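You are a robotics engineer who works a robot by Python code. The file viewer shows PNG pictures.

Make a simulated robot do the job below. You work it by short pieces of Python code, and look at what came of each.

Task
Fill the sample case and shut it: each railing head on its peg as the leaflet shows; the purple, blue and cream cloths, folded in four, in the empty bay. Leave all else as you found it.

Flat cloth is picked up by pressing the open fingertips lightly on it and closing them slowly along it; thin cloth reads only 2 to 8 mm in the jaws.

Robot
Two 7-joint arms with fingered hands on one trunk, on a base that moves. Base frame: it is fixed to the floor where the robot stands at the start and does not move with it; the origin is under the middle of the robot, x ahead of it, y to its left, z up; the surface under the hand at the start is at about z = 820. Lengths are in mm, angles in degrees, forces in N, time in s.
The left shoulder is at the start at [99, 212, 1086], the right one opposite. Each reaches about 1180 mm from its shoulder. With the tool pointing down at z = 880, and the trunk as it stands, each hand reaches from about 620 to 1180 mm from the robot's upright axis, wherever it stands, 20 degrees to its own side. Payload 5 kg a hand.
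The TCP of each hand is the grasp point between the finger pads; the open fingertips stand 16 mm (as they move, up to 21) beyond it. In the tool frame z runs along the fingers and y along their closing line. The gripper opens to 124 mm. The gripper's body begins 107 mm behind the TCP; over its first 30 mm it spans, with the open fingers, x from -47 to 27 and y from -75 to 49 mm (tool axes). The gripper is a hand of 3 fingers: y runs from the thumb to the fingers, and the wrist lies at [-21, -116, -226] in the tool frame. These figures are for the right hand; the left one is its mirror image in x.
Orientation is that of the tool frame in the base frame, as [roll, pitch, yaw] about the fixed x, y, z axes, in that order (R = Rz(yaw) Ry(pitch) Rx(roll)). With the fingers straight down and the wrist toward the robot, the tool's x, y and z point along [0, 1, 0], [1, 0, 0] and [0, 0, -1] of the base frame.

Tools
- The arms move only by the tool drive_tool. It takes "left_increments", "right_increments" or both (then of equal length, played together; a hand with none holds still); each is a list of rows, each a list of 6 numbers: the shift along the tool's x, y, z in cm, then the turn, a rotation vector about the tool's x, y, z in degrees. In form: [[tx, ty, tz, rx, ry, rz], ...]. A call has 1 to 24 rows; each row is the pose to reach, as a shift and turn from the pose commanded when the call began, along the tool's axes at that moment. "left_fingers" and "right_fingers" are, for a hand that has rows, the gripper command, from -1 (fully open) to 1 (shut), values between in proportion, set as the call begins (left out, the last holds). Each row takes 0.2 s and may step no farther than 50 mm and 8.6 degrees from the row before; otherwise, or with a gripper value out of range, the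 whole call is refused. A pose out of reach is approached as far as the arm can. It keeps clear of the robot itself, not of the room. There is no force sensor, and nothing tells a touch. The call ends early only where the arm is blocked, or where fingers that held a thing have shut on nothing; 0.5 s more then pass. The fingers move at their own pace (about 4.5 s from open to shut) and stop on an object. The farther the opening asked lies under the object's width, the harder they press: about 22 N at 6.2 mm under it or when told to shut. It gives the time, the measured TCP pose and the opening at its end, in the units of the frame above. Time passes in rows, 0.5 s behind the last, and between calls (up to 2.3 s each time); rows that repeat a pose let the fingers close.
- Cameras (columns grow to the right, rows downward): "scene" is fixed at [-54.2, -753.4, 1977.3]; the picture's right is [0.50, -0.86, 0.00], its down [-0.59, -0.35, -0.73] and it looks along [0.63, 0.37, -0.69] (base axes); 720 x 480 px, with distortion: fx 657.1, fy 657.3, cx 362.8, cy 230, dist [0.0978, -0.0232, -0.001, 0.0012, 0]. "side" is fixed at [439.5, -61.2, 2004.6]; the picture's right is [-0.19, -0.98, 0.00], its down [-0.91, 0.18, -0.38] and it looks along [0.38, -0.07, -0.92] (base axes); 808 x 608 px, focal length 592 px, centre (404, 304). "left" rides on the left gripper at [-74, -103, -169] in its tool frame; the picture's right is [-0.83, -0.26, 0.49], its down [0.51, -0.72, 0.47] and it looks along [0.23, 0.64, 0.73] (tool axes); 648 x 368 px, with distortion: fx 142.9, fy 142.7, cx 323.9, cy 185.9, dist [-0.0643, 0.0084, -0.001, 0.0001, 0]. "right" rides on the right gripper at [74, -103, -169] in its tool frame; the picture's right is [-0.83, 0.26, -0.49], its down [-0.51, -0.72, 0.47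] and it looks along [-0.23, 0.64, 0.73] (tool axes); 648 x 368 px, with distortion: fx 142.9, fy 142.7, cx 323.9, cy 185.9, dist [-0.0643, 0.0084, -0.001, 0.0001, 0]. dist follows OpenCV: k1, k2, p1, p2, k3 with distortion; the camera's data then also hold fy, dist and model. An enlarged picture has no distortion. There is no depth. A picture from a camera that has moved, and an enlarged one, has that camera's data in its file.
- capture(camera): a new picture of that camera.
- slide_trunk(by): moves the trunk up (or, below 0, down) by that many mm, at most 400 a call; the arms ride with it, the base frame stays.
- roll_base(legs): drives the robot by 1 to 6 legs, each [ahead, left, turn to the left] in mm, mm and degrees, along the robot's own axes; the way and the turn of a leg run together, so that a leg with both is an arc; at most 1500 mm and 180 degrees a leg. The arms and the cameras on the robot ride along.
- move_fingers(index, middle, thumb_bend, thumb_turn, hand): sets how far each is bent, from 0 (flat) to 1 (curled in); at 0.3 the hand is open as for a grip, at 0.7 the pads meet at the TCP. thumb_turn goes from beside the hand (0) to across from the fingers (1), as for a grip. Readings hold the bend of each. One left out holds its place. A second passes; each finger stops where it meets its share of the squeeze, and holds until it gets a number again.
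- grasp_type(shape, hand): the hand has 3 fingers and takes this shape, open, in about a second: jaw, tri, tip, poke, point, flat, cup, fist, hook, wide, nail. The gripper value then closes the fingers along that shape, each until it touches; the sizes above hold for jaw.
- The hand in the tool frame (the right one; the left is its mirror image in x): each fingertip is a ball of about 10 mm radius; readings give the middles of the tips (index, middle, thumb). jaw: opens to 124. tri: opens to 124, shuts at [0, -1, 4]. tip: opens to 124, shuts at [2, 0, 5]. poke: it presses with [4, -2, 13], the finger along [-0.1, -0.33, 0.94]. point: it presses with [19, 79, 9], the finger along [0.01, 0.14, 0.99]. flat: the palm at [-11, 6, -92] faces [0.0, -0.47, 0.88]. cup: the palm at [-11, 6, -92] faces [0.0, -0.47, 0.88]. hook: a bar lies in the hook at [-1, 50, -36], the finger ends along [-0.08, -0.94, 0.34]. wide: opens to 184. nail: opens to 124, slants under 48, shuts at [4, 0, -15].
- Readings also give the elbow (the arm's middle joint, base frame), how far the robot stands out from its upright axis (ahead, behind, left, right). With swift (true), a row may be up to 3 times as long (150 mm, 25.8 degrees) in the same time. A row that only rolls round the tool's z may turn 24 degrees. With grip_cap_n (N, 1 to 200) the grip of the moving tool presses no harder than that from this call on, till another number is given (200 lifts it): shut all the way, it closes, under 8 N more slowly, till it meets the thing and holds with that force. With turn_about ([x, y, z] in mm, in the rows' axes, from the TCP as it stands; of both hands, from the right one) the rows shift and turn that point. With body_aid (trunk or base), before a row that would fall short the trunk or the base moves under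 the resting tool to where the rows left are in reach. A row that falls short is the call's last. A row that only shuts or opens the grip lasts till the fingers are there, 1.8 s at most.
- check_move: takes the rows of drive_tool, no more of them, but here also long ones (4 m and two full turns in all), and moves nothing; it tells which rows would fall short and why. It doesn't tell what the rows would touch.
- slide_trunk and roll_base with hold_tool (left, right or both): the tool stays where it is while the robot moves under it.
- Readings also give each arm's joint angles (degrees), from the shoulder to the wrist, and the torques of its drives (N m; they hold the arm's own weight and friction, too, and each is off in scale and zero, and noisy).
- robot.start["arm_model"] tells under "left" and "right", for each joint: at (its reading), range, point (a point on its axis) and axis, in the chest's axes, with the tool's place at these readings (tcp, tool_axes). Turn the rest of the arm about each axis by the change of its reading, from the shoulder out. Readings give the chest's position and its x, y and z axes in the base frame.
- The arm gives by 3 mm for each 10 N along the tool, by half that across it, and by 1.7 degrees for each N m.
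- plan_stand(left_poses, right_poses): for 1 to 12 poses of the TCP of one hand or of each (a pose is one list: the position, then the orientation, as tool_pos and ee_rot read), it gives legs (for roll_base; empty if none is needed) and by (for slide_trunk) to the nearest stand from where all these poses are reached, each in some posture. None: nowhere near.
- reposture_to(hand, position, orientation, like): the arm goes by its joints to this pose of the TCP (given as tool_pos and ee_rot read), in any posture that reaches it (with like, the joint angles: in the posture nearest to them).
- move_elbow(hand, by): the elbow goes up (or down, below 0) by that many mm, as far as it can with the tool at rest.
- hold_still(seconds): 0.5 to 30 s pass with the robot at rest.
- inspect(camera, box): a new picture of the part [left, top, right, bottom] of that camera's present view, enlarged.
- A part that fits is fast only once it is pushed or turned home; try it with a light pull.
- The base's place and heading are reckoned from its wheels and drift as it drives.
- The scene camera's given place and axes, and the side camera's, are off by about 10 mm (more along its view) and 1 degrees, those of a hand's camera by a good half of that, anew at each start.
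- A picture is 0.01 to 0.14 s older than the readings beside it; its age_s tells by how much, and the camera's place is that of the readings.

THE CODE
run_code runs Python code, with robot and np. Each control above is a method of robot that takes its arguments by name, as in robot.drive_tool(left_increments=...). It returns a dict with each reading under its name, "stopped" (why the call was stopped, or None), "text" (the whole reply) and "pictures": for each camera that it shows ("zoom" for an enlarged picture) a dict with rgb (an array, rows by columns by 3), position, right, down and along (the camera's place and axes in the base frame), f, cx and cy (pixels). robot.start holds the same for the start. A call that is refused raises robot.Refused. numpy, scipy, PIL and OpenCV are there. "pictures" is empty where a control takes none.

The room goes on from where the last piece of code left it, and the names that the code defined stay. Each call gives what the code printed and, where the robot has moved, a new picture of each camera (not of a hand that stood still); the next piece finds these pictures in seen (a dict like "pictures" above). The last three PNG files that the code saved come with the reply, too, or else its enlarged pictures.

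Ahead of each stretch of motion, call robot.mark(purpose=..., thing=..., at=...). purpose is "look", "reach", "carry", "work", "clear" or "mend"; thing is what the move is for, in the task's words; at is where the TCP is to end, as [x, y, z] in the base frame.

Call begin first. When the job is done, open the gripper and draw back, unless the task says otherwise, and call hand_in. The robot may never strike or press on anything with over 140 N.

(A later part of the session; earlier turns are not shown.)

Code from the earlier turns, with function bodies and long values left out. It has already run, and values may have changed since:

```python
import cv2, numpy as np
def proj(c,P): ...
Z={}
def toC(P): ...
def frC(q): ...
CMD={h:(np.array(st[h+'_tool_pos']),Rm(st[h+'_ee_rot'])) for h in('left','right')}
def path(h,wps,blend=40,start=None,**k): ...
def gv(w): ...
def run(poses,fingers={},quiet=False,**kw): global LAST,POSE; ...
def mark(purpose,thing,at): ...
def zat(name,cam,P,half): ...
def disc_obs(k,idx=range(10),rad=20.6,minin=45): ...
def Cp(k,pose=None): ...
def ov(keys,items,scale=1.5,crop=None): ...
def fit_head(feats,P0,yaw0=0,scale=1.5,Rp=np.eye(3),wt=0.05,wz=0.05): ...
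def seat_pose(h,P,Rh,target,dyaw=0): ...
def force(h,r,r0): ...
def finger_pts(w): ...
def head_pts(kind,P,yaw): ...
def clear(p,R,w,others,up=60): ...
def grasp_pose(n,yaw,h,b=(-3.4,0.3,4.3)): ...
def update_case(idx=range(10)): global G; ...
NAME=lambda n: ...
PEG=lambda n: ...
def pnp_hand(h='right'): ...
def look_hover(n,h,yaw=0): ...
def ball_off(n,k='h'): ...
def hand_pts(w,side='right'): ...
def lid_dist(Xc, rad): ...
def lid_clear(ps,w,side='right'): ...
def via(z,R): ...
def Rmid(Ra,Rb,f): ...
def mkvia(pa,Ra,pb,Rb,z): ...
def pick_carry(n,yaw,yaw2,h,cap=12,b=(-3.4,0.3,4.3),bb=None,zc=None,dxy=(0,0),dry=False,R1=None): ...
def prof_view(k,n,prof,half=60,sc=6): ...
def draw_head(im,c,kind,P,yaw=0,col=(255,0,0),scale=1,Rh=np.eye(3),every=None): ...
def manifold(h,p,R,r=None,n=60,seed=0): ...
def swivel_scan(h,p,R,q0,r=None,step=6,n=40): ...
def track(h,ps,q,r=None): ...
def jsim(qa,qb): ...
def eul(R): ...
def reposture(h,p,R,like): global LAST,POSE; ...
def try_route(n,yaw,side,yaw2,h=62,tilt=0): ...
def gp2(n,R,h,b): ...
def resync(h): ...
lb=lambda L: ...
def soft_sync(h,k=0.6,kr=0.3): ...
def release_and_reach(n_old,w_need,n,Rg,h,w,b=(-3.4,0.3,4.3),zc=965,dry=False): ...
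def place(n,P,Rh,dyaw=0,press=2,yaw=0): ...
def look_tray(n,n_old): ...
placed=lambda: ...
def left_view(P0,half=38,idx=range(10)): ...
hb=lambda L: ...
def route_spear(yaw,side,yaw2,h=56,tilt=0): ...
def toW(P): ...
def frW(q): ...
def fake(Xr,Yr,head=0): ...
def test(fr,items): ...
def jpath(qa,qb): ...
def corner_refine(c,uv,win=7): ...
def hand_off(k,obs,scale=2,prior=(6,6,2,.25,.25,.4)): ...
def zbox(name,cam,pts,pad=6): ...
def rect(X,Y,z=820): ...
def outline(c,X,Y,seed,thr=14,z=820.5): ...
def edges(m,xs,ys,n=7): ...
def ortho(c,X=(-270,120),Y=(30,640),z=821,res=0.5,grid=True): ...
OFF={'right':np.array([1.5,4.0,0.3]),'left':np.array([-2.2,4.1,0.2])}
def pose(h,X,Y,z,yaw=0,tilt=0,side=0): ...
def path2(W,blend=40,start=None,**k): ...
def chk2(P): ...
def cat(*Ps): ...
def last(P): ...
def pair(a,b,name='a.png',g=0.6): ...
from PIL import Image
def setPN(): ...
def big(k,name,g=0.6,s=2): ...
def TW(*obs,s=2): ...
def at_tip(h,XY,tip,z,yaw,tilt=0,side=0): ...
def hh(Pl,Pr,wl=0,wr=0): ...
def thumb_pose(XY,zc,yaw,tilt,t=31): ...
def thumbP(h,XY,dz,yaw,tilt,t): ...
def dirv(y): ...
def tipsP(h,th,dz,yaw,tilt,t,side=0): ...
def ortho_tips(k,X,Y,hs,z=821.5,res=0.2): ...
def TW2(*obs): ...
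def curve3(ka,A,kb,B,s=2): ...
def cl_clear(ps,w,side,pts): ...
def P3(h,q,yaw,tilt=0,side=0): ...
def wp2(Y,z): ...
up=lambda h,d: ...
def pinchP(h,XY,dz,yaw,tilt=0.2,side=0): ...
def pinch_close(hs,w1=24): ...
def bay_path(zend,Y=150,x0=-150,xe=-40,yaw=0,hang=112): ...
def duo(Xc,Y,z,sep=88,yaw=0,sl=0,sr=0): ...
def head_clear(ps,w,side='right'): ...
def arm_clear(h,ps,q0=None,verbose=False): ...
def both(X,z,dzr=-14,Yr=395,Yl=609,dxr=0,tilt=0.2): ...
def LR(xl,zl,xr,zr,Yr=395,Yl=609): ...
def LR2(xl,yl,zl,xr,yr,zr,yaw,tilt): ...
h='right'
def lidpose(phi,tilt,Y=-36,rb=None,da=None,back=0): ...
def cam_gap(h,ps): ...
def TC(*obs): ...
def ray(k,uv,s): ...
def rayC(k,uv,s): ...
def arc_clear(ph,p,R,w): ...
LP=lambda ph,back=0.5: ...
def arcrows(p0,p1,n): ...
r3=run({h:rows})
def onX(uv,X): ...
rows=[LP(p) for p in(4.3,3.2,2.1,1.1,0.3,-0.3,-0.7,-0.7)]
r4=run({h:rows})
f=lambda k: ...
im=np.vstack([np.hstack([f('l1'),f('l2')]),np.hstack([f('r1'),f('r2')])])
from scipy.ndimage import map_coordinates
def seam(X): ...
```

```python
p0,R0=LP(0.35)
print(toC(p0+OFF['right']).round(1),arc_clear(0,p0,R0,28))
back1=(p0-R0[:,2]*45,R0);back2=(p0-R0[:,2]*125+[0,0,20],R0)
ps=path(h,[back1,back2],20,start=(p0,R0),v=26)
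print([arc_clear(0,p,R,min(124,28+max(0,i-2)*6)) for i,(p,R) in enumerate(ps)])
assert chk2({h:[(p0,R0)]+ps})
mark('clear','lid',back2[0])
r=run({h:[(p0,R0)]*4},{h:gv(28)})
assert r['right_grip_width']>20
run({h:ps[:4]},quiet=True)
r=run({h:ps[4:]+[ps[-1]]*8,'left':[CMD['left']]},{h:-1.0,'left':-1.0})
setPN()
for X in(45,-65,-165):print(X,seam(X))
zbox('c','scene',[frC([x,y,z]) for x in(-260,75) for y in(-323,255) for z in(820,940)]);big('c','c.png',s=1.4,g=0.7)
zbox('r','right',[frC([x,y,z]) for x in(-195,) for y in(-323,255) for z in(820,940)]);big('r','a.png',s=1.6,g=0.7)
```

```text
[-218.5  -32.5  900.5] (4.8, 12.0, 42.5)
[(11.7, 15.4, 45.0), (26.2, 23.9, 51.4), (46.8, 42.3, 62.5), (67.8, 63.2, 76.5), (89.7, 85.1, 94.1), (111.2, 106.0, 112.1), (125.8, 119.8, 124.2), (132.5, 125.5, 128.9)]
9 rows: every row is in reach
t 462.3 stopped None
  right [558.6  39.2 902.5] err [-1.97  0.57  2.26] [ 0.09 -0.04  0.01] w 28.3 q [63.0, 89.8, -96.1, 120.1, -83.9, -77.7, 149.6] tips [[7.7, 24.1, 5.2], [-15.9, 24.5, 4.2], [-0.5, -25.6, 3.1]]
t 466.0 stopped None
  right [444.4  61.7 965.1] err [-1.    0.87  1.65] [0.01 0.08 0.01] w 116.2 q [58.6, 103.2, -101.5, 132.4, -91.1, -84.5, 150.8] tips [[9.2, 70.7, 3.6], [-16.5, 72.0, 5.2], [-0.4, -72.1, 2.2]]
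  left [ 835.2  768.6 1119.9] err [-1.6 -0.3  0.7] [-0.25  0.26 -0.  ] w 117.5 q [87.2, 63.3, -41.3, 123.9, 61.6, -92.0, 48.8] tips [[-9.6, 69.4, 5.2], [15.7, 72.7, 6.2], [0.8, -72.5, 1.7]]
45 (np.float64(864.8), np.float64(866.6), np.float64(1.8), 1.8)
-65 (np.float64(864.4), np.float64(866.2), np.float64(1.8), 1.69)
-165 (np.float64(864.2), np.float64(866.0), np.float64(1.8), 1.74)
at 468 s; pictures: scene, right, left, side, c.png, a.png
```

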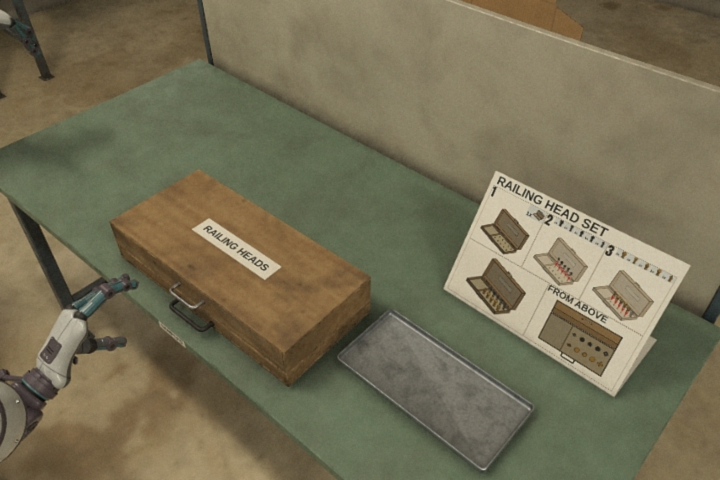

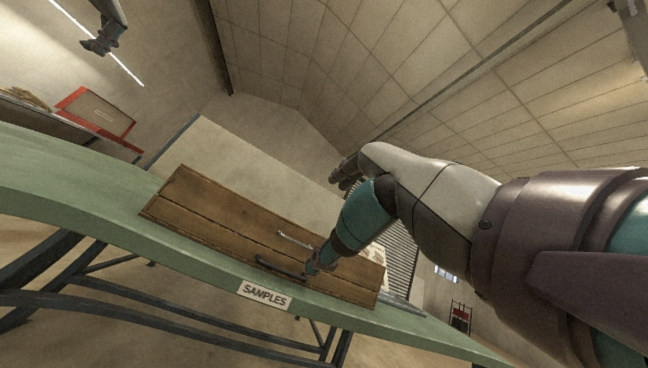

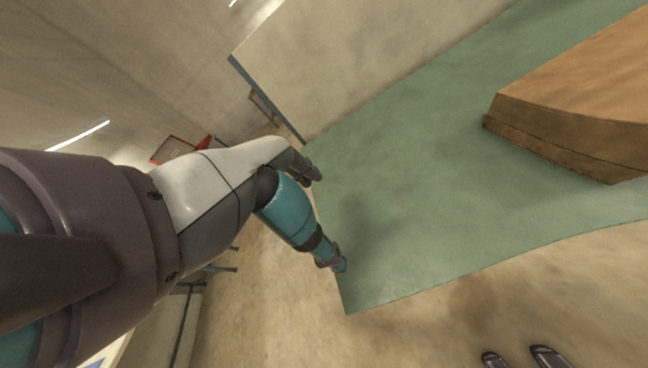

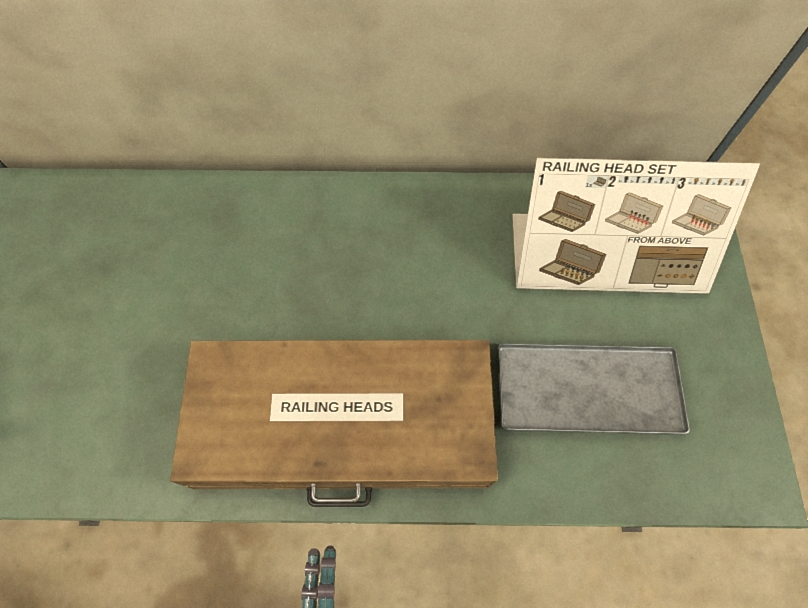

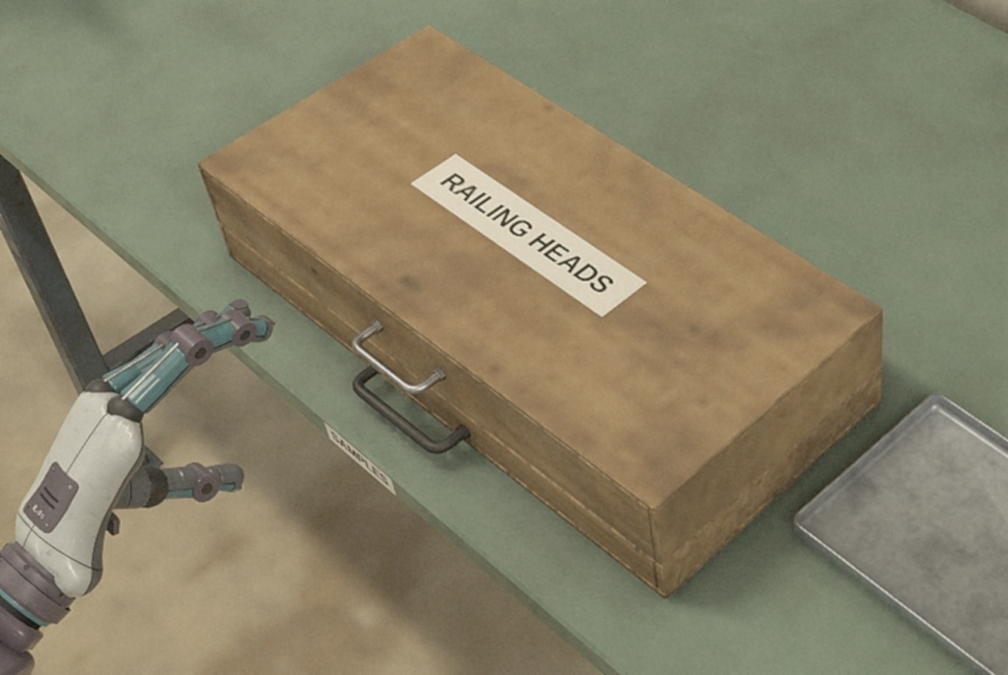

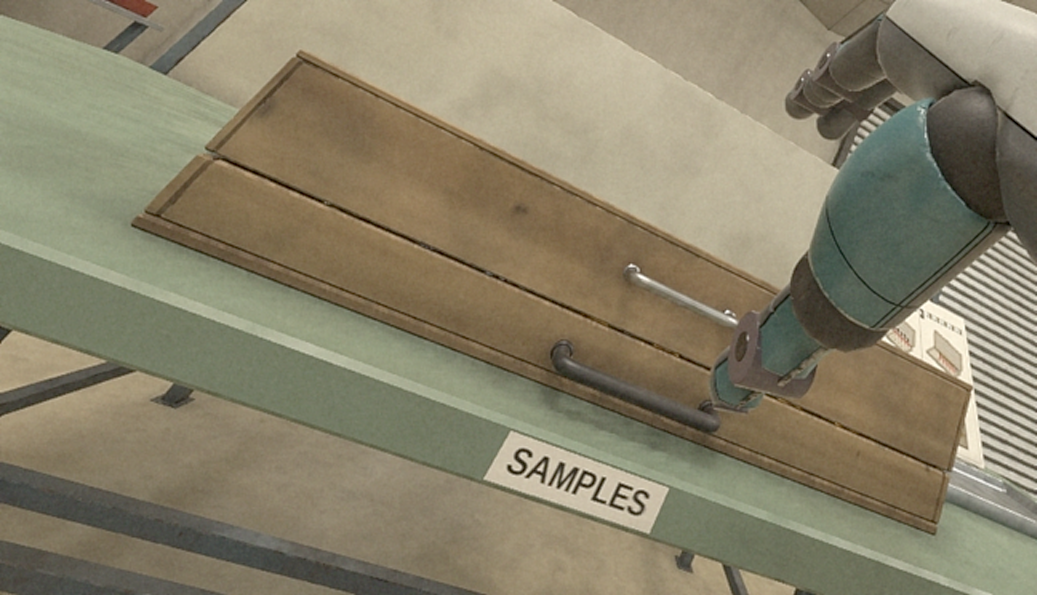

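Request:
hand_in()

```text
Handed in.
```

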